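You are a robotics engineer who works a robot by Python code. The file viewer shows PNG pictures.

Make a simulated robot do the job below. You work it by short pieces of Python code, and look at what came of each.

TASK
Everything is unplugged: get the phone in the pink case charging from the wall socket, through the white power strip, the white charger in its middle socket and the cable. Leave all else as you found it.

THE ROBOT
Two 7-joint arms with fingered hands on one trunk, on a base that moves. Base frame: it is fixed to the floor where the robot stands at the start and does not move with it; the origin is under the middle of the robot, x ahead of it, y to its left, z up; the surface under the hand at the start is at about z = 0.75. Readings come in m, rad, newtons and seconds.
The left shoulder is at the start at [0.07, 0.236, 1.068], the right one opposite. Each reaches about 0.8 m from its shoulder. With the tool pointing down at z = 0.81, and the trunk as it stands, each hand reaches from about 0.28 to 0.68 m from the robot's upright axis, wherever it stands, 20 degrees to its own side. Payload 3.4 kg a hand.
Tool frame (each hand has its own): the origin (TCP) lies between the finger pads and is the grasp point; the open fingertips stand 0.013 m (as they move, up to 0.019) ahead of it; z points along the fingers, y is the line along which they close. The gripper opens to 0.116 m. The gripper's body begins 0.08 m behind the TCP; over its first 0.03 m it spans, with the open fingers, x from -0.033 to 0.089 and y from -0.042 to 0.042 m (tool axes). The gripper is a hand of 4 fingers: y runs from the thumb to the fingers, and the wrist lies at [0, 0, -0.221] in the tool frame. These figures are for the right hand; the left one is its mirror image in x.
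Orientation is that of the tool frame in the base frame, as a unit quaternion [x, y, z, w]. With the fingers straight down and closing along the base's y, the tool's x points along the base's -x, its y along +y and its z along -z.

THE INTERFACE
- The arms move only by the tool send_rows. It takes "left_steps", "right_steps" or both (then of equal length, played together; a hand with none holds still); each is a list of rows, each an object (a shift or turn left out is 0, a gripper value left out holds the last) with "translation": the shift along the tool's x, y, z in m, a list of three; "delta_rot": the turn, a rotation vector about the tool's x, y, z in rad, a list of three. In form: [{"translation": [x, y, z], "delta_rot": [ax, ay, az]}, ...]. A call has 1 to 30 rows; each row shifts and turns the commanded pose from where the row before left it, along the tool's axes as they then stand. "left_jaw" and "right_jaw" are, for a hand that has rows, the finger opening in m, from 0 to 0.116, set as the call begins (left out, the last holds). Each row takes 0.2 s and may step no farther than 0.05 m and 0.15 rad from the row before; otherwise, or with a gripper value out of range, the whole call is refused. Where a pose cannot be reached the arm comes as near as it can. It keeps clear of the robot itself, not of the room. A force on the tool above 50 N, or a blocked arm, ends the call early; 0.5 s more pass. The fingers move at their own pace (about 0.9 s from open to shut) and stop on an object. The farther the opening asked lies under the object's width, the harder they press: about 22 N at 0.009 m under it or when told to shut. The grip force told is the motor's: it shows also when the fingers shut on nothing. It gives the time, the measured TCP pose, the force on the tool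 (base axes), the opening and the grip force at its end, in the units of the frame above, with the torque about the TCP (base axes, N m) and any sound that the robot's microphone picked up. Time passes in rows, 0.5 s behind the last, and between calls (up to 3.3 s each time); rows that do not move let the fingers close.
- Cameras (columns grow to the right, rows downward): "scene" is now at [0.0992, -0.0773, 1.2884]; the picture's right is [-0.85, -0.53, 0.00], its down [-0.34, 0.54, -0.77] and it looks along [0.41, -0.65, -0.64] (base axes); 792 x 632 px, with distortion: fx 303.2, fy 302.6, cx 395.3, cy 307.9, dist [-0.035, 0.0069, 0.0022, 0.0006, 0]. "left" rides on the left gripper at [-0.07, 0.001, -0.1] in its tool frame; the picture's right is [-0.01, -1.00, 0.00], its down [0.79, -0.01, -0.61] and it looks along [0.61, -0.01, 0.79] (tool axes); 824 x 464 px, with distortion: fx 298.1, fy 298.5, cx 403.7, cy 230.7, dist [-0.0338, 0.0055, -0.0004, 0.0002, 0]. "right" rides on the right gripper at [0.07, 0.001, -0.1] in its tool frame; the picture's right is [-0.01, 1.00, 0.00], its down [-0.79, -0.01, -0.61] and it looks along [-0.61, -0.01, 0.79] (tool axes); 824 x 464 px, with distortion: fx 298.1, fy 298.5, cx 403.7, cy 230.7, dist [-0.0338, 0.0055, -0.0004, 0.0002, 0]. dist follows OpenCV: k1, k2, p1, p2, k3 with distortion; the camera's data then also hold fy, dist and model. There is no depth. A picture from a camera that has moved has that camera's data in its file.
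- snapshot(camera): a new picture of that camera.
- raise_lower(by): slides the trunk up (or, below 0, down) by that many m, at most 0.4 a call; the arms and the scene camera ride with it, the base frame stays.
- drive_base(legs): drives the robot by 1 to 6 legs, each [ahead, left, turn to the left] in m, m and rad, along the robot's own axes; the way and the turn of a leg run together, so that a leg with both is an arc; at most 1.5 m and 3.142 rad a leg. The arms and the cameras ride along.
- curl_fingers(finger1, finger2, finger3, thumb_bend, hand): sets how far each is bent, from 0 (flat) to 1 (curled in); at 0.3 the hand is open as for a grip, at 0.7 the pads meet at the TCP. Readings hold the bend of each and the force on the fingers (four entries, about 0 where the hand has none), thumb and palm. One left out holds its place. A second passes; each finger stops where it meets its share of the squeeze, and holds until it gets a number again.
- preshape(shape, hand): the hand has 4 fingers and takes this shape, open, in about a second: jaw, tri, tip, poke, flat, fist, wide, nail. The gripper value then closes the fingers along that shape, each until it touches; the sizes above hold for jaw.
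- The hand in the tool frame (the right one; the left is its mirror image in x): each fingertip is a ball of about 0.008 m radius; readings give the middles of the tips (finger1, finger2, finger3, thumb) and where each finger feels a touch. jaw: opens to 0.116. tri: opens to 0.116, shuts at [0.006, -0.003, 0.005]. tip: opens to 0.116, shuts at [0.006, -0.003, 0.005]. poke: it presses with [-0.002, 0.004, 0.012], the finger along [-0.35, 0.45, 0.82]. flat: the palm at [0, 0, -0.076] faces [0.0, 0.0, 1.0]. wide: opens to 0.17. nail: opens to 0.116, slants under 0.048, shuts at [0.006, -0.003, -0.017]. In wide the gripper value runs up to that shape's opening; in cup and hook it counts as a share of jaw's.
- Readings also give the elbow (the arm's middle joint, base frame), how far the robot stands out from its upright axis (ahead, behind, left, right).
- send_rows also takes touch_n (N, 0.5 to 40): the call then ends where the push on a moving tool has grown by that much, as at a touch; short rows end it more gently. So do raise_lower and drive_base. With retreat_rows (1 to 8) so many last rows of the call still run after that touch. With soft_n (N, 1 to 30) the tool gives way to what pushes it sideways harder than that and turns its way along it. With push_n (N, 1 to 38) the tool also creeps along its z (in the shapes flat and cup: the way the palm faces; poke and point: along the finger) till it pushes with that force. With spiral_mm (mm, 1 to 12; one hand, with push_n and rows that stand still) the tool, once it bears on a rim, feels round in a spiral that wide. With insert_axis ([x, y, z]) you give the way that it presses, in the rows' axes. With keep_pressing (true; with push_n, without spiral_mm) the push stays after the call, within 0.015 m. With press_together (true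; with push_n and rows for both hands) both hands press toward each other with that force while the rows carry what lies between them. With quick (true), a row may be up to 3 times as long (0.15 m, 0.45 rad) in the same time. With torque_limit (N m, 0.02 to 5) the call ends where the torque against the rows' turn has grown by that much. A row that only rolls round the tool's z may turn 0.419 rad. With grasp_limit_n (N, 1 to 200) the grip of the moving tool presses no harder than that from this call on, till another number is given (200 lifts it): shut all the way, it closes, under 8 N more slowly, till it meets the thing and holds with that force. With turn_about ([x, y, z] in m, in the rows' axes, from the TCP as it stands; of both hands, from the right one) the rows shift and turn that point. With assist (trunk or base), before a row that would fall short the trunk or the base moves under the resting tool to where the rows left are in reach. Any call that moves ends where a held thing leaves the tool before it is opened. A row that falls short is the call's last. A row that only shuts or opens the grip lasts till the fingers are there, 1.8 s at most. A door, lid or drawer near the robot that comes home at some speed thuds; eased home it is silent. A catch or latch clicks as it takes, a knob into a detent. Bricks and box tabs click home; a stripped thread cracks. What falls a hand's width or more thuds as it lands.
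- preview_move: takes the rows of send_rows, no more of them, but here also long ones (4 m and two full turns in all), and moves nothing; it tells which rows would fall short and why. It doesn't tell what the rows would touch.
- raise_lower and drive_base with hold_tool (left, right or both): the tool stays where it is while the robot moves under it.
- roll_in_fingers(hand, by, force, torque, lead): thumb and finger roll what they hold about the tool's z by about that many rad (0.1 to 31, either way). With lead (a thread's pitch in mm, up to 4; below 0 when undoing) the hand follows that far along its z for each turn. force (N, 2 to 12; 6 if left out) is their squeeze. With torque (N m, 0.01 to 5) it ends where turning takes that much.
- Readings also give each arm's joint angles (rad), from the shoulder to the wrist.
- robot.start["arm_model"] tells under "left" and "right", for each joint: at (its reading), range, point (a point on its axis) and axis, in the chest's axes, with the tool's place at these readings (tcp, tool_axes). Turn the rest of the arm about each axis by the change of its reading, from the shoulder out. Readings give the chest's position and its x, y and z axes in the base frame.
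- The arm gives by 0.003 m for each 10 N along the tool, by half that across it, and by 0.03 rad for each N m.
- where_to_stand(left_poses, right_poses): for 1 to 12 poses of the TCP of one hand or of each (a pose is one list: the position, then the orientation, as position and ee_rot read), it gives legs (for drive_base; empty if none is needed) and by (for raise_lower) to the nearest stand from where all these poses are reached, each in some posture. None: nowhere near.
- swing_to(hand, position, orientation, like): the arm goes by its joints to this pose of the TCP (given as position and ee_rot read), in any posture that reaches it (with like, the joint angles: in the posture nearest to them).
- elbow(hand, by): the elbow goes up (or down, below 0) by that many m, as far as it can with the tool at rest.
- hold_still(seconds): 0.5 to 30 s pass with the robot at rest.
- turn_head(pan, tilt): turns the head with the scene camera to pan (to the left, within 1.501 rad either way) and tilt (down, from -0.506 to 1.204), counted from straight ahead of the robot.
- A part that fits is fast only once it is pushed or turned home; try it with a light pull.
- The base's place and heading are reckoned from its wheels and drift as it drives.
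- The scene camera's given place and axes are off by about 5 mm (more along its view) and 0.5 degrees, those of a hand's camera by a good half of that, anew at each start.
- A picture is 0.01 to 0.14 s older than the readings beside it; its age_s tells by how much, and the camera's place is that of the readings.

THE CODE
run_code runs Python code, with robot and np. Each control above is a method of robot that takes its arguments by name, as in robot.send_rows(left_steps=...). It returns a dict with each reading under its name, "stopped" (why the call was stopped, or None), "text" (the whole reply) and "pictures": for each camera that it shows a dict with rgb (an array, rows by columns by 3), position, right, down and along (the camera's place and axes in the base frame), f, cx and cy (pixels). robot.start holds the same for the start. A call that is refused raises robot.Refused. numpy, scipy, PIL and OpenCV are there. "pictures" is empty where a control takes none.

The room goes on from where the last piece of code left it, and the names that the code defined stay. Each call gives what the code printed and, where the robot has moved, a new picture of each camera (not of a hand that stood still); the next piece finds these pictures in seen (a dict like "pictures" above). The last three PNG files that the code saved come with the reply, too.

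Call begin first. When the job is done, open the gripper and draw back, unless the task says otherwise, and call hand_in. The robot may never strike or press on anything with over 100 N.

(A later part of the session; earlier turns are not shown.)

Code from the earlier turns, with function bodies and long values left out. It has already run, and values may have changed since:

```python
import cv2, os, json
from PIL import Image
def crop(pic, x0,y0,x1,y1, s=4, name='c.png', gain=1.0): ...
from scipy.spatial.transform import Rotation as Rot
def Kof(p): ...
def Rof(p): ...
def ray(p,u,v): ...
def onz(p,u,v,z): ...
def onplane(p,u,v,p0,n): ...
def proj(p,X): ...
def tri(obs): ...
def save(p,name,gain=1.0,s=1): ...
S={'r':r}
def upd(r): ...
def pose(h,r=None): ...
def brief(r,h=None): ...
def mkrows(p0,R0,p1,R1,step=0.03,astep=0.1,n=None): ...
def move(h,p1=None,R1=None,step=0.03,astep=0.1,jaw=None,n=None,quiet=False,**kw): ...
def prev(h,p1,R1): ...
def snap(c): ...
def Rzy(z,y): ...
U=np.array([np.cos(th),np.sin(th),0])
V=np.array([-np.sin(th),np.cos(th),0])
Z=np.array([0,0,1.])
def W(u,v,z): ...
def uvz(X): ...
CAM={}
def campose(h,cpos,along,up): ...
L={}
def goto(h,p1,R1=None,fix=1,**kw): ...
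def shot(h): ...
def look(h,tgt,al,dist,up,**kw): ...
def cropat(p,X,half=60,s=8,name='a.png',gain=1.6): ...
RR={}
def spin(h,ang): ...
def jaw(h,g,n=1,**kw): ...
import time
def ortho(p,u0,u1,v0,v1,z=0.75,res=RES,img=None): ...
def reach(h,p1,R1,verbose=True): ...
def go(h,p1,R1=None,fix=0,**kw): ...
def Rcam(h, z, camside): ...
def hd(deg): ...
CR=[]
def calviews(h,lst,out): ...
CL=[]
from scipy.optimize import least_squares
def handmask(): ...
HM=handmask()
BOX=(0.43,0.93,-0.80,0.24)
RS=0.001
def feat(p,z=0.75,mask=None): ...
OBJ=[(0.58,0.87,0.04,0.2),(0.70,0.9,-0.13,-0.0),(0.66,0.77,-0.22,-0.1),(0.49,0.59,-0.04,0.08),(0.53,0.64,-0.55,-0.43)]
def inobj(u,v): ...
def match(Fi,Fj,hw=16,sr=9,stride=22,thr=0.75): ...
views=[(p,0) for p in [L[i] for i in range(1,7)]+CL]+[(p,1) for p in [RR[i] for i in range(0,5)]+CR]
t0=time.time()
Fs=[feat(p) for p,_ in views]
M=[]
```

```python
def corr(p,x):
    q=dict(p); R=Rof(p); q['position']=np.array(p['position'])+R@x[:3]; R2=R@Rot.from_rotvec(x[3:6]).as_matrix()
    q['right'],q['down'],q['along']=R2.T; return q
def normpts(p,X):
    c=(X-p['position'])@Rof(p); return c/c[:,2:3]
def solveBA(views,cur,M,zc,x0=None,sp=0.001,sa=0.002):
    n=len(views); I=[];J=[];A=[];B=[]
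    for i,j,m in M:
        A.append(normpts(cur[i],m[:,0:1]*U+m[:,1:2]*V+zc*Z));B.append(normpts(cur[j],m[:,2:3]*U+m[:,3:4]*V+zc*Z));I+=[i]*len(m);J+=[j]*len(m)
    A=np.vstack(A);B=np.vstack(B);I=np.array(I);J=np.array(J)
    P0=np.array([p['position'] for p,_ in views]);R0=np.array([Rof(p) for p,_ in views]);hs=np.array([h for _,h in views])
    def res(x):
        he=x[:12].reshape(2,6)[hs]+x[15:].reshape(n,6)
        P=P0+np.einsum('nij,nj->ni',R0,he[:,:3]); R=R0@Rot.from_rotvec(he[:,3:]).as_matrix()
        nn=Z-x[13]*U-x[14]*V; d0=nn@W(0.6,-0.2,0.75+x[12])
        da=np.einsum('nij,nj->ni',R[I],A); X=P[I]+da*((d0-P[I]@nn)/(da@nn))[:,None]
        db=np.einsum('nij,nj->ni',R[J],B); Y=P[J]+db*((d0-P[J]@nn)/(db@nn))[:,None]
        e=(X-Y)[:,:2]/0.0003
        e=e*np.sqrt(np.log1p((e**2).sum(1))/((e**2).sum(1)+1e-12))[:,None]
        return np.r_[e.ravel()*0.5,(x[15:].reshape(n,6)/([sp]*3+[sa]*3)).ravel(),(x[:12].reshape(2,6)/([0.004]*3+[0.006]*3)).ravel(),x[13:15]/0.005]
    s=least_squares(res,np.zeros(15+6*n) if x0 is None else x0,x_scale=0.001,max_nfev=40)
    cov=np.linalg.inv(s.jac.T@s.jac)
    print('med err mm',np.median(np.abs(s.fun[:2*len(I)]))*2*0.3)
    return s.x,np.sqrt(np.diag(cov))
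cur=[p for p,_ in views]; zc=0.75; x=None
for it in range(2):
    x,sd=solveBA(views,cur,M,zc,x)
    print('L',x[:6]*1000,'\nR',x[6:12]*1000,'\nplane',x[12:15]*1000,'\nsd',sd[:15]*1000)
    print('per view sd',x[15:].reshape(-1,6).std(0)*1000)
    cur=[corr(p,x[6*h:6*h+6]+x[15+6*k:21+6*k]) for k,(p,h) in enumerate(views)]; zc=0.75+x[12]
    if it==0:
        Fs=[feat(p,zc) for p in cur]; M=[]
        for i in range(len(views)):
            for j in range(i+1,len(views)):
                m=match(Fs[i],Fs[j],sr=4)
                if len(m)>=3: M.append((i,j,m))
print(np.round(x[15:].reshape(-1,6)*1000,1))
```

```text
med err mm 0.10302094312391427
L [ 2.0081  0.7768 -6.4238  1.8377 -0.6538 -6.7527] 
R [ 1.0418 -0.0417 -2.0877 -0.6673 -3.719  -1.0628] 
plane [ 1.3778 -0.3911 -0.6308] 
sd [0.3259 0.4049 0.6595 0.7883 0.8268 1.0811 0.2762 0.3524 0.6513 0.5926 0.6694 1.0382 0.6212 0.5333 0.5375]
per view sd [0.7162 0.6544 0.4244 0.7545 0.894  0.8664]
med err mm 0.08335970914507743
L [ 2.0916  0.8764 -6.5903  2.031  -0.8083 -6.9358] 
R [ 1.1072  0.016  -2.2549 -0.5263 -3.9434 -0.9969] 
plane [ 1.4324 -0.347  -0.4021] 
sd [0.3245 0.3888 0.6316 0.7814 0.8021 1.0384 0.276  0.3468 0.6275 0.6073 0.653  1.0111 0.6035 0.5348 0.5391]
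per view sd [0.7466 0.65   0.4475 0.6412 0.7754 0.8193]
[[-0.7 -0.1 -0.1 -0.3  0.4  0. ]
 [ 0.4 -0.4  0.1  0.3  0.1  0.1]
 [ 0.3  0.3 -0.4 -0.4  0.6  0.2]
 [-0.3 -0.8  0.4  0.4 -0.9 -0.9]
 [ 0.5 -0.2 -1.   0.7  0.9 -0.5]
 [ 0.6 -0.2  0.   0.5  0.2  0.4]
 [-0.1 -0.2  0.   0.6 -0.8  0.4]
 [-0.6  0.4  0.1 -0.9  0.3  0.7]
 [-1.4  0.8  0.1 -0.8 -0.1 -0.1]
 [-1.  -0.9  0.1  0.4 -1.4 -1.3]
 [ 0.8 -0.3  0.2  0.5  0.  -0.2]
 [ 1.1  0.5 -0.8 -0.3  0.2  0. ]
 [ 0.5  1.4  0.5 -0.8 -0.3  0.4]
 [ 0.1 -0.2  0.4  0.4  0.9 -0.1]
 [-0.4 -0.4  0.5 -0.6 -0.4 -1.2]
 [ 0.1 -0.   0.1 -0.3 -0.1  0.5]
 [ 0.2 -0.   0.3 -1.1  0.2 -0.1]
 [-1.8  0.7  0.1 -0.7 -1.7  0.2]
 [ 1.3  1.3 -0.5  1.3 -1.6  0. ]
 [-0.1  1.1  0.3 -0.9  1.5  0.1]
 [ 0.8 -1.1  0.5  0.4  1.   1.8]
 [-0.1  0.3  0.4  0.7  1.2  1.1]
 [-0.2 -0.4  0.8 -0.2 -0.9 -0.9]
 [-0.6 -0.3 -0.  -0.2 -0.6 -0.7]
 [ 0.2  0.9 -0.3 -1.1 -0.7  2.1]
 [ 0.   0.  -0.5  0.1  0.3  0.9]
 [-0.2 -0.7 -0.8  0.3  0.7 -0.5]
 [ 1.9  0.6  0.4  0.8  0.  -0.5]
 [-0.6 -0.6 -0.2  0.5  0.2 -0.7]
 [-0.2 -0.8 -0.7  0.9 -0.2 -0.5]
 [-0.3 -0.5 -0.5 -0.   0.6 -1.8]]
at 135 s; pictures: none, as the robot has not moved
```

```python
HE={'left':x[:6].copy(),'right':x[6:12].copy()}; ZT=0.75+x[12]
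TC={}
for hi,h in enumerate(['left','right']):
    ps=[];rs=[]
    for p,k in views:
        if k!=hi: continue
        q=corr(p,HE[h]); pt,Rt=p['tool']; ps.append(Rt.inv().apply(q['position']-pt)); rs.append((Rt.inv()*Rot.from_matrix(Rof(q))).as_quat())
    TC[h]=(np.mean(ps,0),Rot.from_quat(rs).mean()); print(h,TC[h][0],np.std(ps,0)*1000)
    CAM[h]=TC[h]
Fs=[feat(p,ZT) for p in cur]
wsum=sum(m.astype(np.float32) for g,m in Fs); MAP=((sum(g for g,m in Fs)/np.maximum(wsum,1)[...,None]).astype(np.float32),wsum>0.5)
def shot(h):
    p=dict(robot.snapshot(camera=h)['pictures'][h])
    if h!='scene':
        p=corr(p,HE[h]); p['tool']=pose(h); p['tips']=np.array(S['r'][h+'_fingertips'])
    p['h']=h
    return p
def toolcam(p,h=None):
    h=h or p['h']; q=dict(p); q['position']=TC[h][0].copy(); q['right'],q['down'],q['along']=TC[h][1].as_matrix().T; return q
def camtool(p,h=None):
    h=h or p['h']; Rt=Rot.from_matrix(Rof(p))*TC[h][1].inv(); return p['position']-Rt.apply(TC[h][0]),Rt
def automask(p):
    im=cv2.GaussianBlur(p['rgb'].astype(np.float32),(0,0),1.5); 
    bad=((im[...,1]-im[...,0])>7)&((im[...,2]-im[...,0])>5)|(im.mean(2)<45)
    bad[375:,120:700]=True
    return (255*(1-cv2.dilate(bad.astype(np.uint8),np.ones((9,9),np.uint8)))).astype(np.uint8)
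def refine(p,sp=0.001,sa=0.0015,verbose=True,sr=6):
    q=p; mask=automask(p); xx=np.zeros(6)
    for it in range(2):
        m=match(feat(q,ZT,mask),MAP,stride=12,sr=sr if it==0 else 3,thr=0.7)
        if len(m)<4:
            print('refine: too few',len(m)); return p
        A=normpts(q,m[:,0:1]*U+m[:,1:2]*V+ZT*Z); Y=m[:,2:3]*U+m[:,3:4]*V+ZT*Z
        def res(x):
            c=corr(p,x); d=A@Rof(c).T; X=c['position']+d*((ZT-c['position'][2])/d[:,2])[:,None]
            e=(X-Y)[:,:2]/0.0003; e=e*np.sqrt(np.log1p((e**2).sum(1))/((e**2).sum(1)+1e-12))[:,None]
            return np.r_[e.ravel(),x/([sp]*3+[sa]*3)]
        s=least_squares(res,xx,x_scale=0.001); xx=s.x; q=corr(p,xx)
    if verbose: print('refine n',len(m),'shift',np.round(xx*1000,1),'med',round(np.median(np.abs(s.fun[:-6]))*0.3,2))
    return q
for i in range(1,7): L[i]=dict(cur[i-1],h='left')
for i in range(5): RR[i]=dict(cur[14+i],h='right')
CL=[dict(p,h='left') for p in cur[6:14]]; CR=[dict(p,h='right') for p in cur[19:]]
ims=[]
for h in ['left','right']:
    p=shot(h); refine(p); q=toolcam(p); im=cv2.resize(p['rgb'],None,fx=3,fy=3,interpolation=cv2.INTER_CUBIC)
    im=np.clip(im*1.6,0,255).astype(np.uint8)
    for t in p['tips']:
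        d=t-q['position']; a=np.cross(d,[1,0,0]);a/=np.linalg.norm(a);b=np.cross(d,a);b/=np.linalg.norm(b)
        pts=proj(q,[t+0.008*(np.cos(k)*a+np.sin(k)*b) for k in np.linspace(0,6.283,30)])
        cv2.polylines(im,[((pts+0.5)*3-0.5).astype(np.int32)],True,(255,255,0),1)
    ims.append(im[420:900,570:1900])
Image.fromarray(np.vstack(ims)).save('a.png')
```

```text
left [-0.0725 -0.0018 -0.1059] [1.1327 1.532  0.9718]
right [ 0.0717  0.0017 -0.1021] [1.125  0.9092 0.861 ]
refine n 98 shift [ 0.2 -0.5  0.5 -0.4  0.3 -0.4] med 0.07
refine n 110 shift [-0.4 -1.3  0.7  1.4  2.1  1.3] med 0.12
at 135 s; pictures: a.png
```

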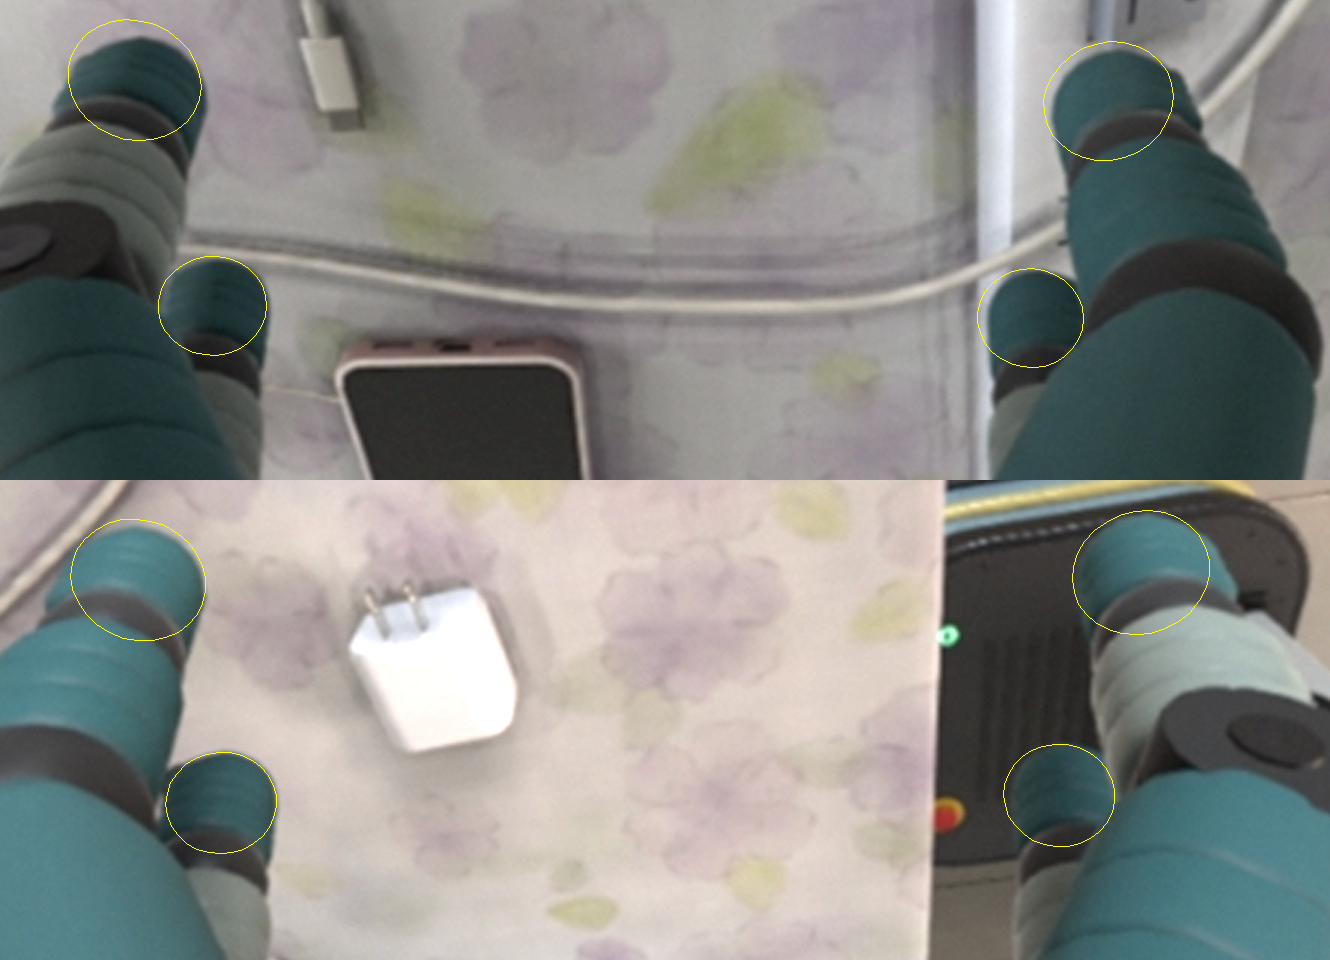

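```python
def grid(p,u0,u1,v0,v1,z,res=0.0002,tick=0.01,gain=1.6):
    o=np.clip(ortho(p,u0,u1,v0,v1,z=z,res=res).astype(np.float32)*gain,0,255).astype(np.uint8).copy()
    g=o.copy()
    for u in np.arange(np.ceil(u0/tick)*tick,u1,tick):
        y=int(round((u1-u)/res)); cv2.line(g,(0,y),(o.shape[1],y),(0,160,255),1); cv2.putText(o,f'{u*1000:.0f}',(2,y-2),0,0.4,(200,0,0),1);cv2.putText(g,f'{u*1000:.0f}',(2,y-2),0,0.4,(200,0,0),1)
    for v in np.arange(np.ceil(v0/tick)*tick,v1,tick):
        xx=int(round((v1-v)/res)); cv2.line(g,(xx,0),(xx,o.shape[0]),(0,160,255),1); cv2.putText(o,f'{v*1000:.0f}',(xx+2,12),0,0.4,(200,0,0),1);cv2.putText(g,f'{v*1000:.0f}',(xx+2,12),0,0.4,(200,0,0),1)
    return cv2.addWeighted(o,0.7,g,0.3,0)
def sv(im,name='a.png'): Image.fromarray(im).save(name)
def cp(p,x0,y0,s,x,y): return (p,x0+(x+0.5)/s-0.5,y0+(y+0.5)/s-0.5)
def T(*obs):
    X,e=tri(obs); print(np.round(uvz(X)*1000,1),[tuple(k) for k in e]); return X
# plug: upper pin tip corners, from earlier crops
print('upper pin tip right',end=' ');T(cp(L[1],338,171,8,598,301),cp(L[2],342,172,8,600,256))
print('upper pin tip left',end=' ');T(cp(L[1],338,171,8,505,298),cp(L[2],342,172,8,540,250))
print('lower pin tip right',end=' ');T(cp(L[1],338,171,8,596,212),cp(L[2],342,172,8,512,258))
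print('boot end',end=' ');T(cp(L[1],338,171,8,945,622),cp(L[2],342,172,8,795,625))
sv(np.hstack([grid(L[2],0.44,0.60,-0.11,0.06,0.762,res=0.00025),grid(L[5],0.55,0.71,-0.12,-0.02,0.7545,res=0.00025)]))
sv(grid(L[6],0.42,0.78,-0.14,0.28,0.755,res=0.0004,tick=0.02),'b.png')
```

```text
upper pin tip right [555.2  22.3 771.7] [(np.float64(0.3), np.float64(0.4)), (np.float64(-0.3), np.float64(-0.3))]
upper pin tip left [555.3  28.7 771.5] [(np.float64(0.3), np.float64(0.4)), (np.float64(-0.3), np.float64(-0.3))]
lower pin tip right [555.6  22.5 759.8] [(np.float64(-0.1), np.float64(-0.1)), (np.float64(0.1), np.float64(0.1))]
boot end [522.1  -6.1 766.7] [(np.float64(0.6), np.float64(0.8)), (np.float64(-0.7), np.float64(-0.5))]
at 135 s; pictures: a.png, b.png
```

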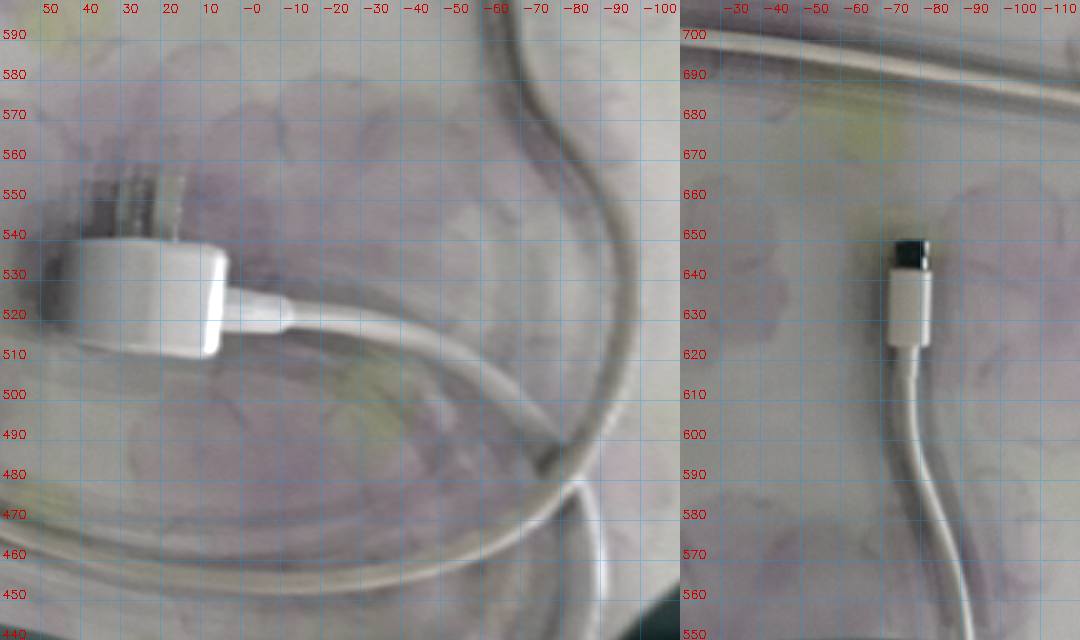

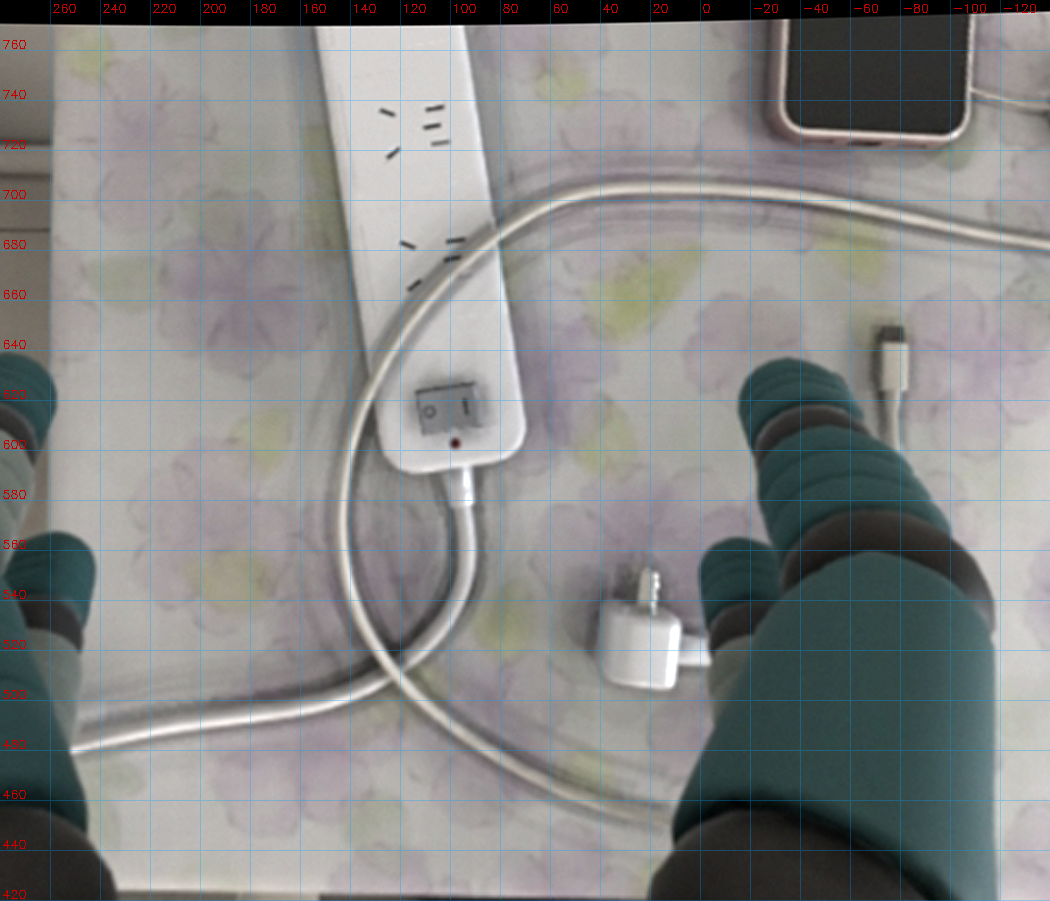

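```python
go('left',W(0.58,0.25,0.92),Rcam('left',-Z,hd(90)))
go('right',W(0.58,-0.25,0.90),Rcam('right',-Z,hd(-2)))
r=upd(robot.preshape(shape='nail',hand='right'))
r=jaw('right',0.022); print(r['right_fingertips'],r['right_finger_gap'])
Rg=Rcam('right',-Z,hd(0))
go('right',W(0.6125,-0.0775,0.80),Rg,fix=1)
p=refine(shot('right')); RR[5]=p
print(uvz(camtool(p)[0]))
sv(grid(p,0.56,0.70,-0.15,0.0,0.7545,res=0.0002))
```

```text
left at [0.5786 0.2513 0.9195] err mm [-1.4  1.3 -0.5] ang [-0.002 -0.004  0.   ] F [0.6, 0.4, 0.4] stop None
right at [ 0.5818 -0.2514  0.8987] err mm [ 1.8 -1.4 -1.3] ang [-0.008  0.001  0.003] F [0.3, 0.2, -0.3] stop None
[[0.0188, 0.017, -0.0191], [-0.0188, 0.0182, -0.0194], [-0.0185, -0.0173, -0.019], [0.0187, -0.0185, -0.0177]] 0.0217
right at [ 0.6103 -0.0773  0.7993] err mm [-2.2  0.2 -0.7] ang [-0.002  0.     0.005] F [-0.8, 0.8, -0.1] stop None
refine n 63 shift [ 0.8  0.7  1.9 -0.3  0.1  1.1] med 0.06
[ 0.611  -0.0786  0.7998]
at 150 s; pictures: scene, right, left, a.png
```

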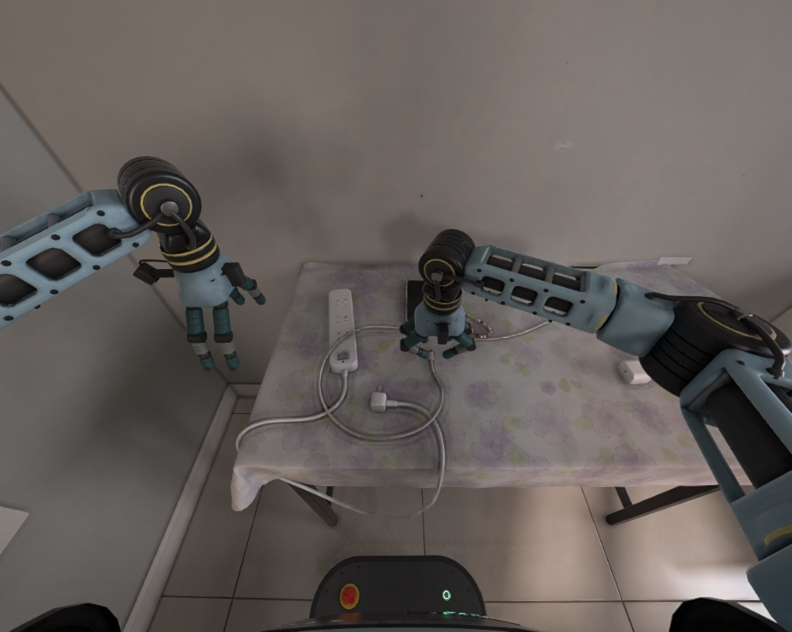

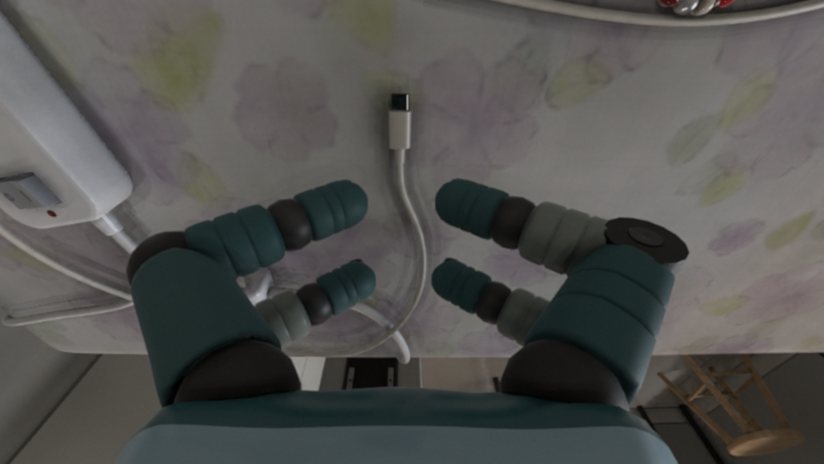

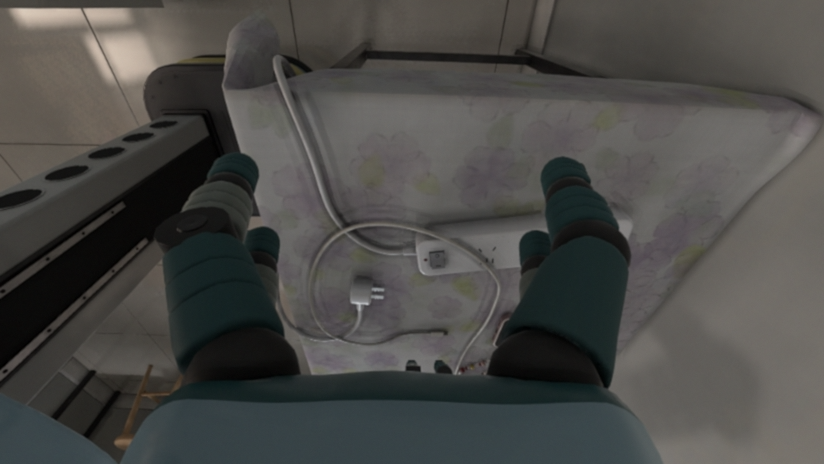

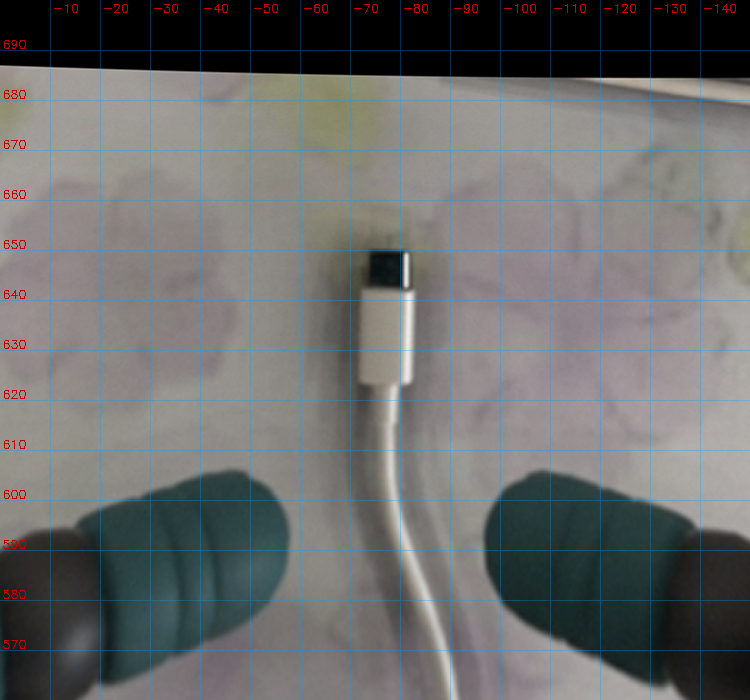

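```python
def rel(h,du=0,dv=0,dz=0,step=0.01,n=None,still=0,jaw_=None,show=True,**kw):
    p0,R0=pose(h); rows=mkrows(p0,R0,p0+W(du,dv,dz),R0,step=step,n=n)+[{}]*still
    a={h+'_steps':rows}
    if jaw_ is not None: a[h+'_jaw']=jaw_
    r=upd(robot.send_rows(**a,**kw))
    if show: st(h)
    return r
SKIP=("joints allow",)
def st(h):
    r=S['r']; known=set(robot.start.keys())
    print(f"{h} uvz={np.round(uvz(r[h+'_position'])*1000,1)} F={np.round(uvz(r.get(h+'_mean force',r[h+'_force'])),1)} T={np.round(uvz(r[h+'_torque']),2)} gap={r[h+'_finger_gap']} gf={r[h+'_finger_force']} ff={r[h+'_finger forces']} stop={r['stopped']}")
    o='left' if h=='right' else 'right'
    for k in r:
        if k not in known and 'joints allow' not in k and 'mean force' not in k and not k.startswith(o): print('    ',k,':',r[k])
    extra=[l for l in r['text'].split('\n') if l.split(':')[0] not in r and l.strip()]
    if extra: print('    TXT',' | '.join(extra))
def tipsW(h):
    p,R=pose(h); return np.round(uvz(p+R.apply(np.array(S['r'][h+'_fingertips'])))*1000,1)
rel('right',0.001,0.001,-0.052,step=0.012)
r=upd(robot.send_rows(right_steps=[{}]*10,push_n=3)); st('right'); print(tipsW('right'))
p=refine(shot('right')); print(uvz(camtool(p)[0])); crop(p,280,120,530,340,5,'a.png',1.6)
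```

```text
right uvz=[611.9 -77.9 747.4] F=[0.5 0.9 0.6] T=[0.01 0.   0.04] gap=0.0221 gf=0.0 ff=[0.0, 0.0, 0.1, 0.0, 0.0, 0.0] stop=None
right uvz=[611.  -76.1 741.8] F=[0.2 0.1 1.5] T=[ 0.04 -0.02  0.03] gap=0.0226 gf=0.0 ff=[0.0, 0.0, 0.0, 0.1, 0.1, 0.0] stop=None
[[630.  -94.9 759. ]
 [592.3 -96.1 758. ]
 [591.5 -56.7 759.5]
 [629.8 -57.3 759. ]]
refine n 15 shift [ 1.   1.1  0.3 -0.4  0.1 -0.1] med 0.05
[ 0.6109 -0.0774  0.7426]
at 154 s; pictures: scene, right, a.png
```

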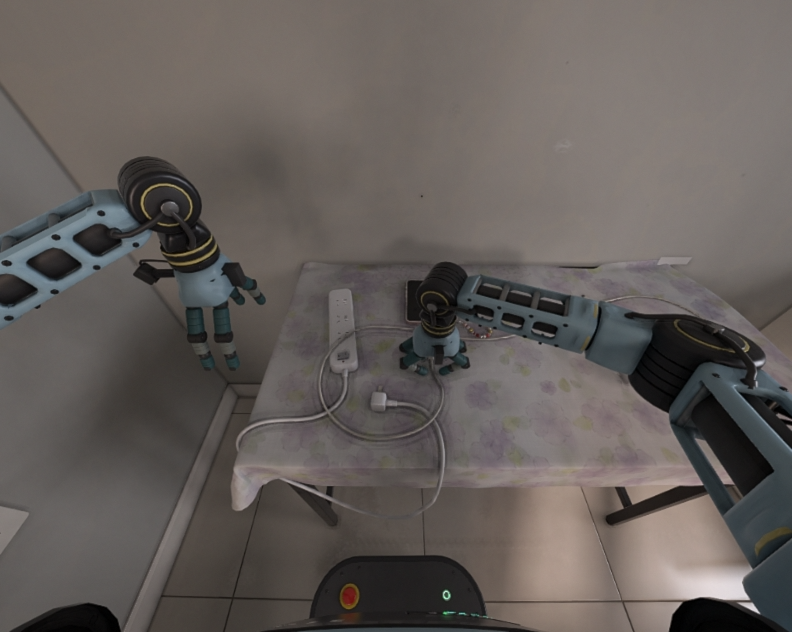

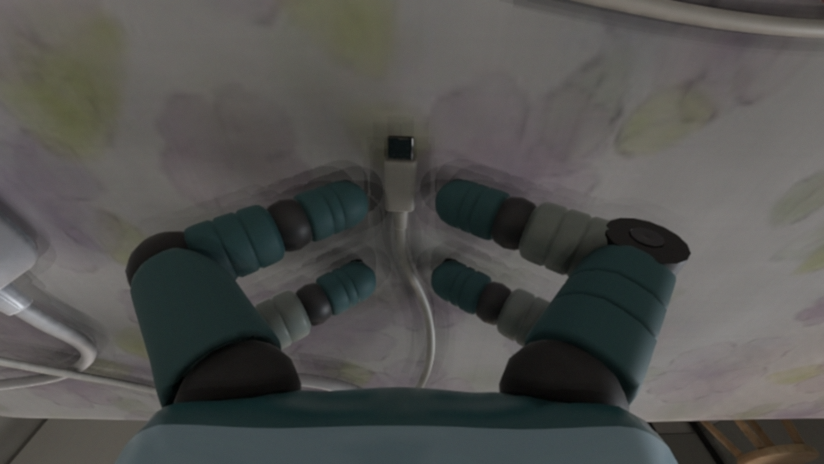

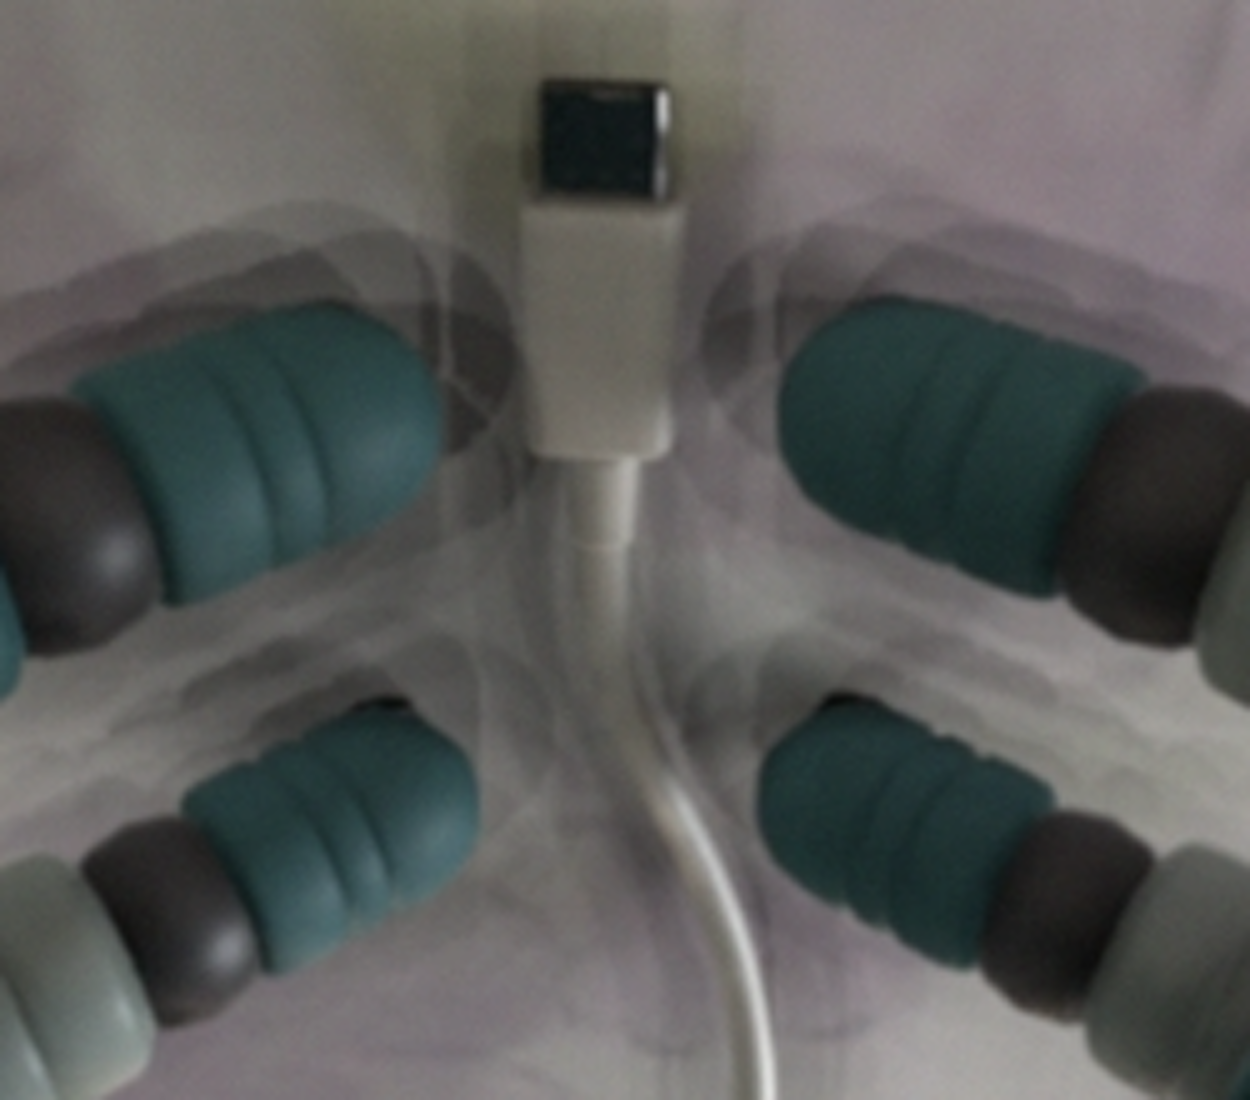

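```python
r=upd(robot.send_rows(right_steps=[{}]*8,right_jaw=0.0,push_n=3,grasp_limit_n=5)); st('right'); print(tipsW('right')); print(r['right_fingertips'])
p=shot('right'); crop(p,280,120,530,340,5,'a.png',1.6)
```

```text
right uvz=[610.7 -75.9 742. ] F=[ 0.2 -0.2  3.2] T=[ 0.   -0.01  0.01] gap=0.0 gf=5.4 ff=[2.5, 0.0, 0.0, 0.0, 2.7, 0.0] stop=None
     right_touch : [[0.0206, 0.0047, -0.0113], None, None, [0.0166, -0.004, -0.0108]]
[[630.  -85.  760.8]
 [592.2 -83.1 758.6]
 [591.5 -69.7 759.3]
 [629.6 -67.7 760.3]]
[[0.0194, 0.009, -0.0188], [-0.0184, 0.0073, -0.0166], [-0.0192, -0.0061, -0.0173], [0.0189, -0.0083, -0.0183]]
at 156 s; pictures: scene, right, a.png
```

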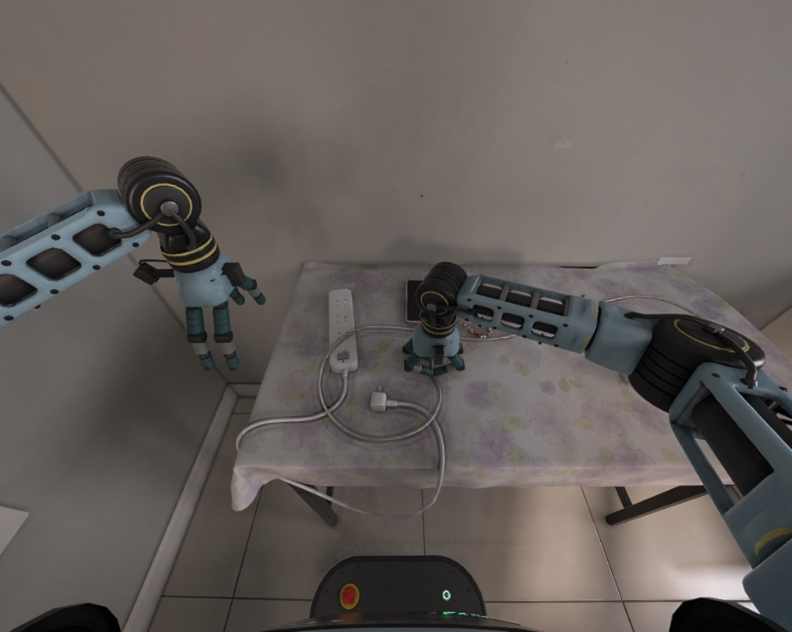

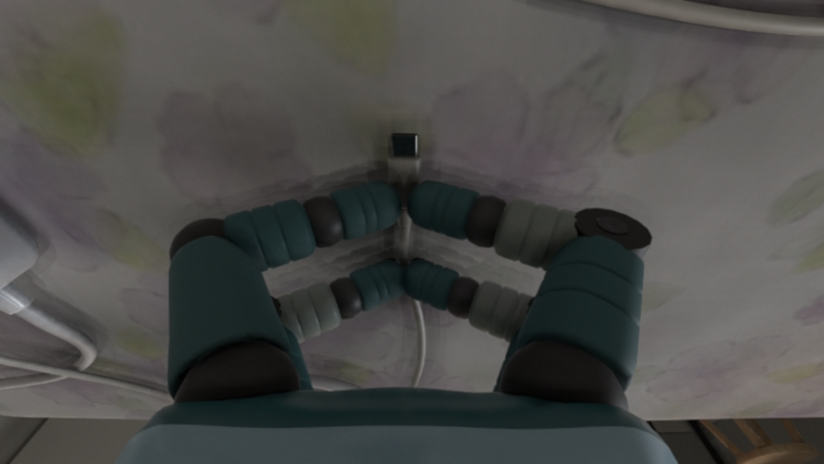

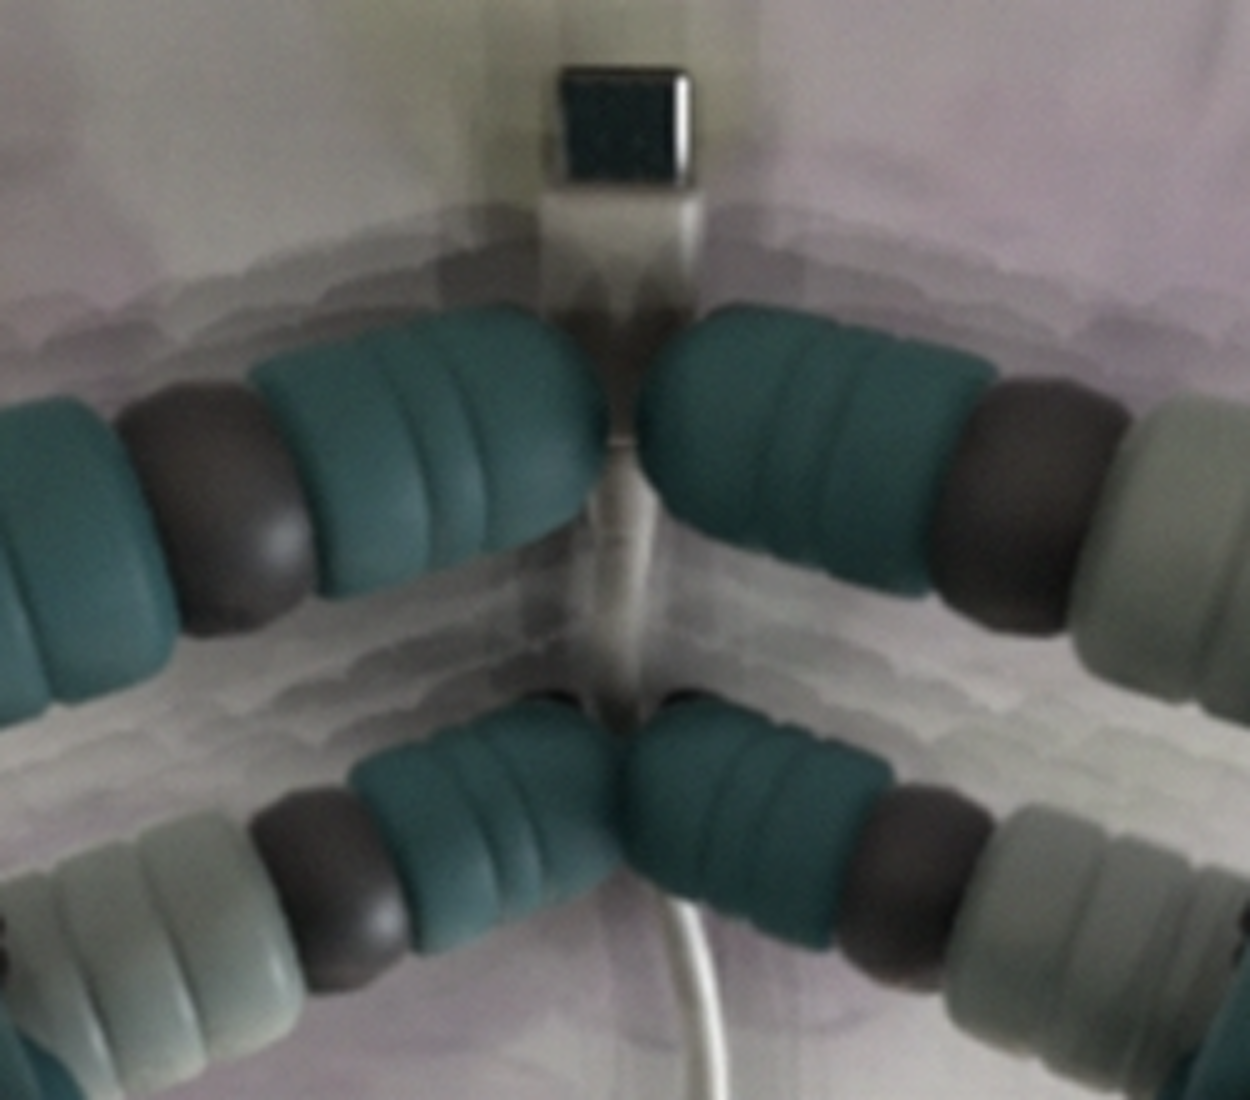

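```python
r=rel('right',0,0,0.025,step=0.006,still=2); print(r['right_fingertips'])
p=shot('right'); crop(p,280,100,530,320,5,'a.png',1.6)
```

```text
right uvz=[612.1 -76.8 764.9] F=[0.2 0.1 0.2] T=[0.   0.   0.01] gap=0.0 gf=5.3 ff=[2.3, 0.0, 0.1, 0.0, 2.3, 0.1] stop=None
     right_touch : [[0.0212, 0.0067, -0.0128], None, None, [0.0171, -0.0033, -0.011]]
[[0.0192, 0.0086, -0.0184], [-0.0184, 0.0073, -0.0166], [-0.0192, -0.0061, -0.0173], [0.0189, -0.0083, -0.0183]]
at 158 s; pictures: scene, right, a.png
```

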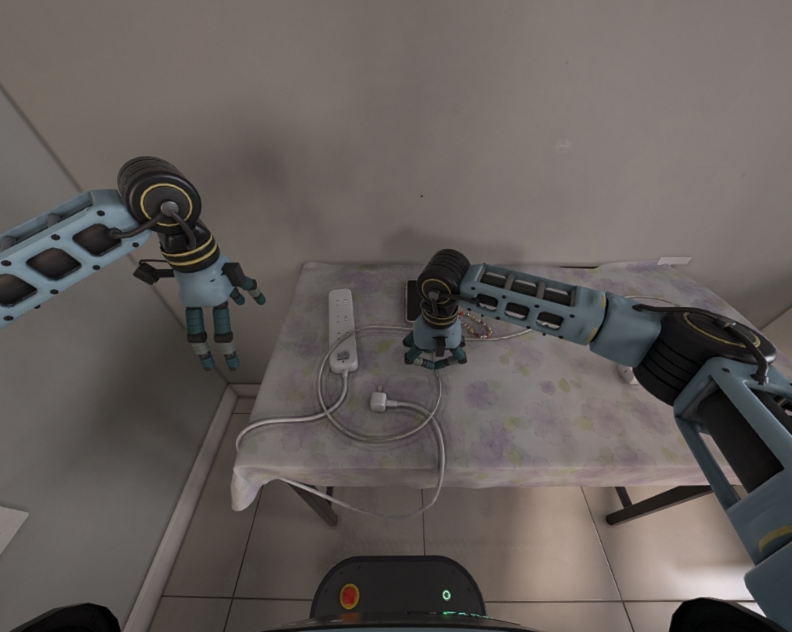

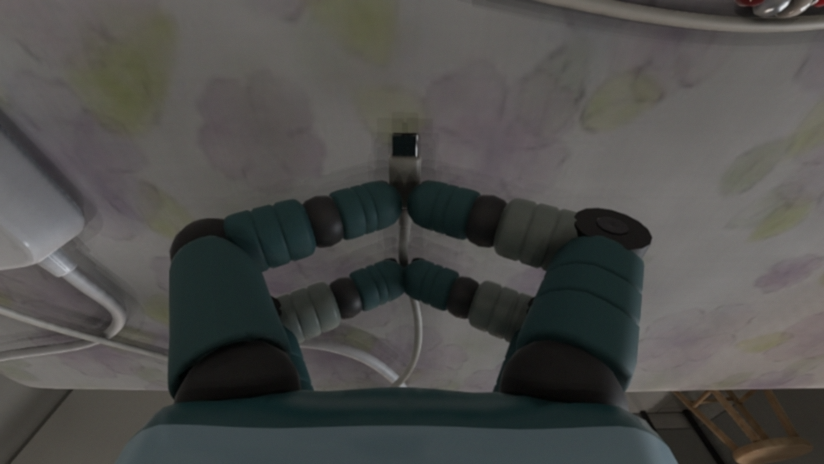

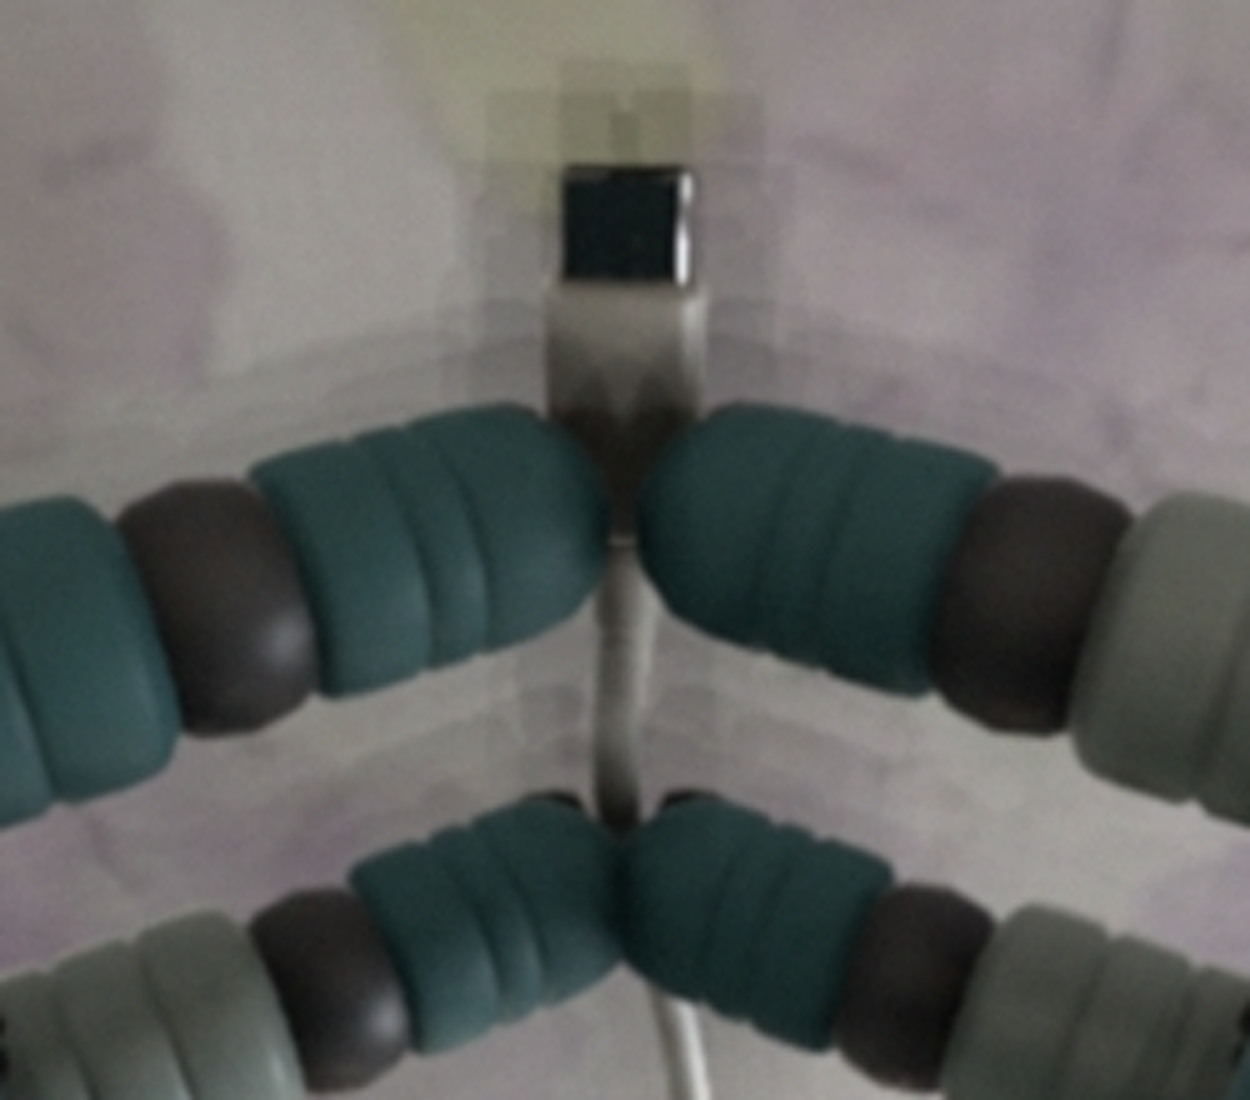

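```python
ims=[]
for g in [10,16,24]:
    r=upd(robot.send_rows(right_steps=[{}]*5,right_jaw=0.0,grasp_limit_n=g)); st('right'); print(r['right_fingertips'])
    ims.append(shot('right')['rgb'][110:310,340:470])
    if r['right_finger forces'][0]<1: break
sv(np.clip(cv2.resize(np.hstack(ims),None,fx=4,fy=4,interpolation=cv2.INTER_CUBIC)*1.7,0,255).astype(np.uint8))
```

```text
right uvz=[612.1 -77.2 765.2] F=[ 0.  -0.2 -0.2] T=[0.03 0.02 0.01] gap=0.0 gf=10.5 ff=[6.7, 0.0, 0.0, 0.0, 6.2, 0.0] stop=None
     right_touch : [[0.0203, 0.0058, -0.0105], None, None, [0.0186, -0.0037, -0.0108]]
[[0.0192, 0.0086, -0.0184], [-0.0189, 0.006, -0.0174], [-0.0192, -0.0061, -0.0173], [0.0189, -0.0083, -0.0183]]
right uvz=[612.1 -77.2 765.2] F=[ 0.1  0.  -0.3] T=[ 0.03 -0.01 -0.01] gap=0.0 gf=15.9 ff=[12.0, 0.0, 0.0, 0.0, 11.5, 0.0] stop=None
     right_touch : [[0.0201, 0.0062, -0.0103], None, None, [0.0188, -0.004, -0.0102]]
[[0.0192, 0.0086, -0.0184], [-0.0189, 0.006, -0.0174], [-0.0192, -0.0061, -0.0173], [0.0189, -0.0083, -0.0183]]
right uvz=[612.1 -77.2 765.2] F=[ 0.1  0.1 -0.1] T=[0.   0.03 0.  ] gap=0.0 gf=21.6 ff=[18.1, 0.0, 0.1, 0.0, 17.3, 0.1] stop=None
     right_touch : [[0.02, 0.006, -0.0104], None, None, [0.0197, -0.0037, -0.0099]]
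[[0.0192, 0.0086, -0.0184], [-0.0189, 0.006, -0.0174], [-0.0188, -0.005, -0.0161], [0.0188, -0.0061, -0.0182]]
at 161 s; pictures: scene, a.png
```

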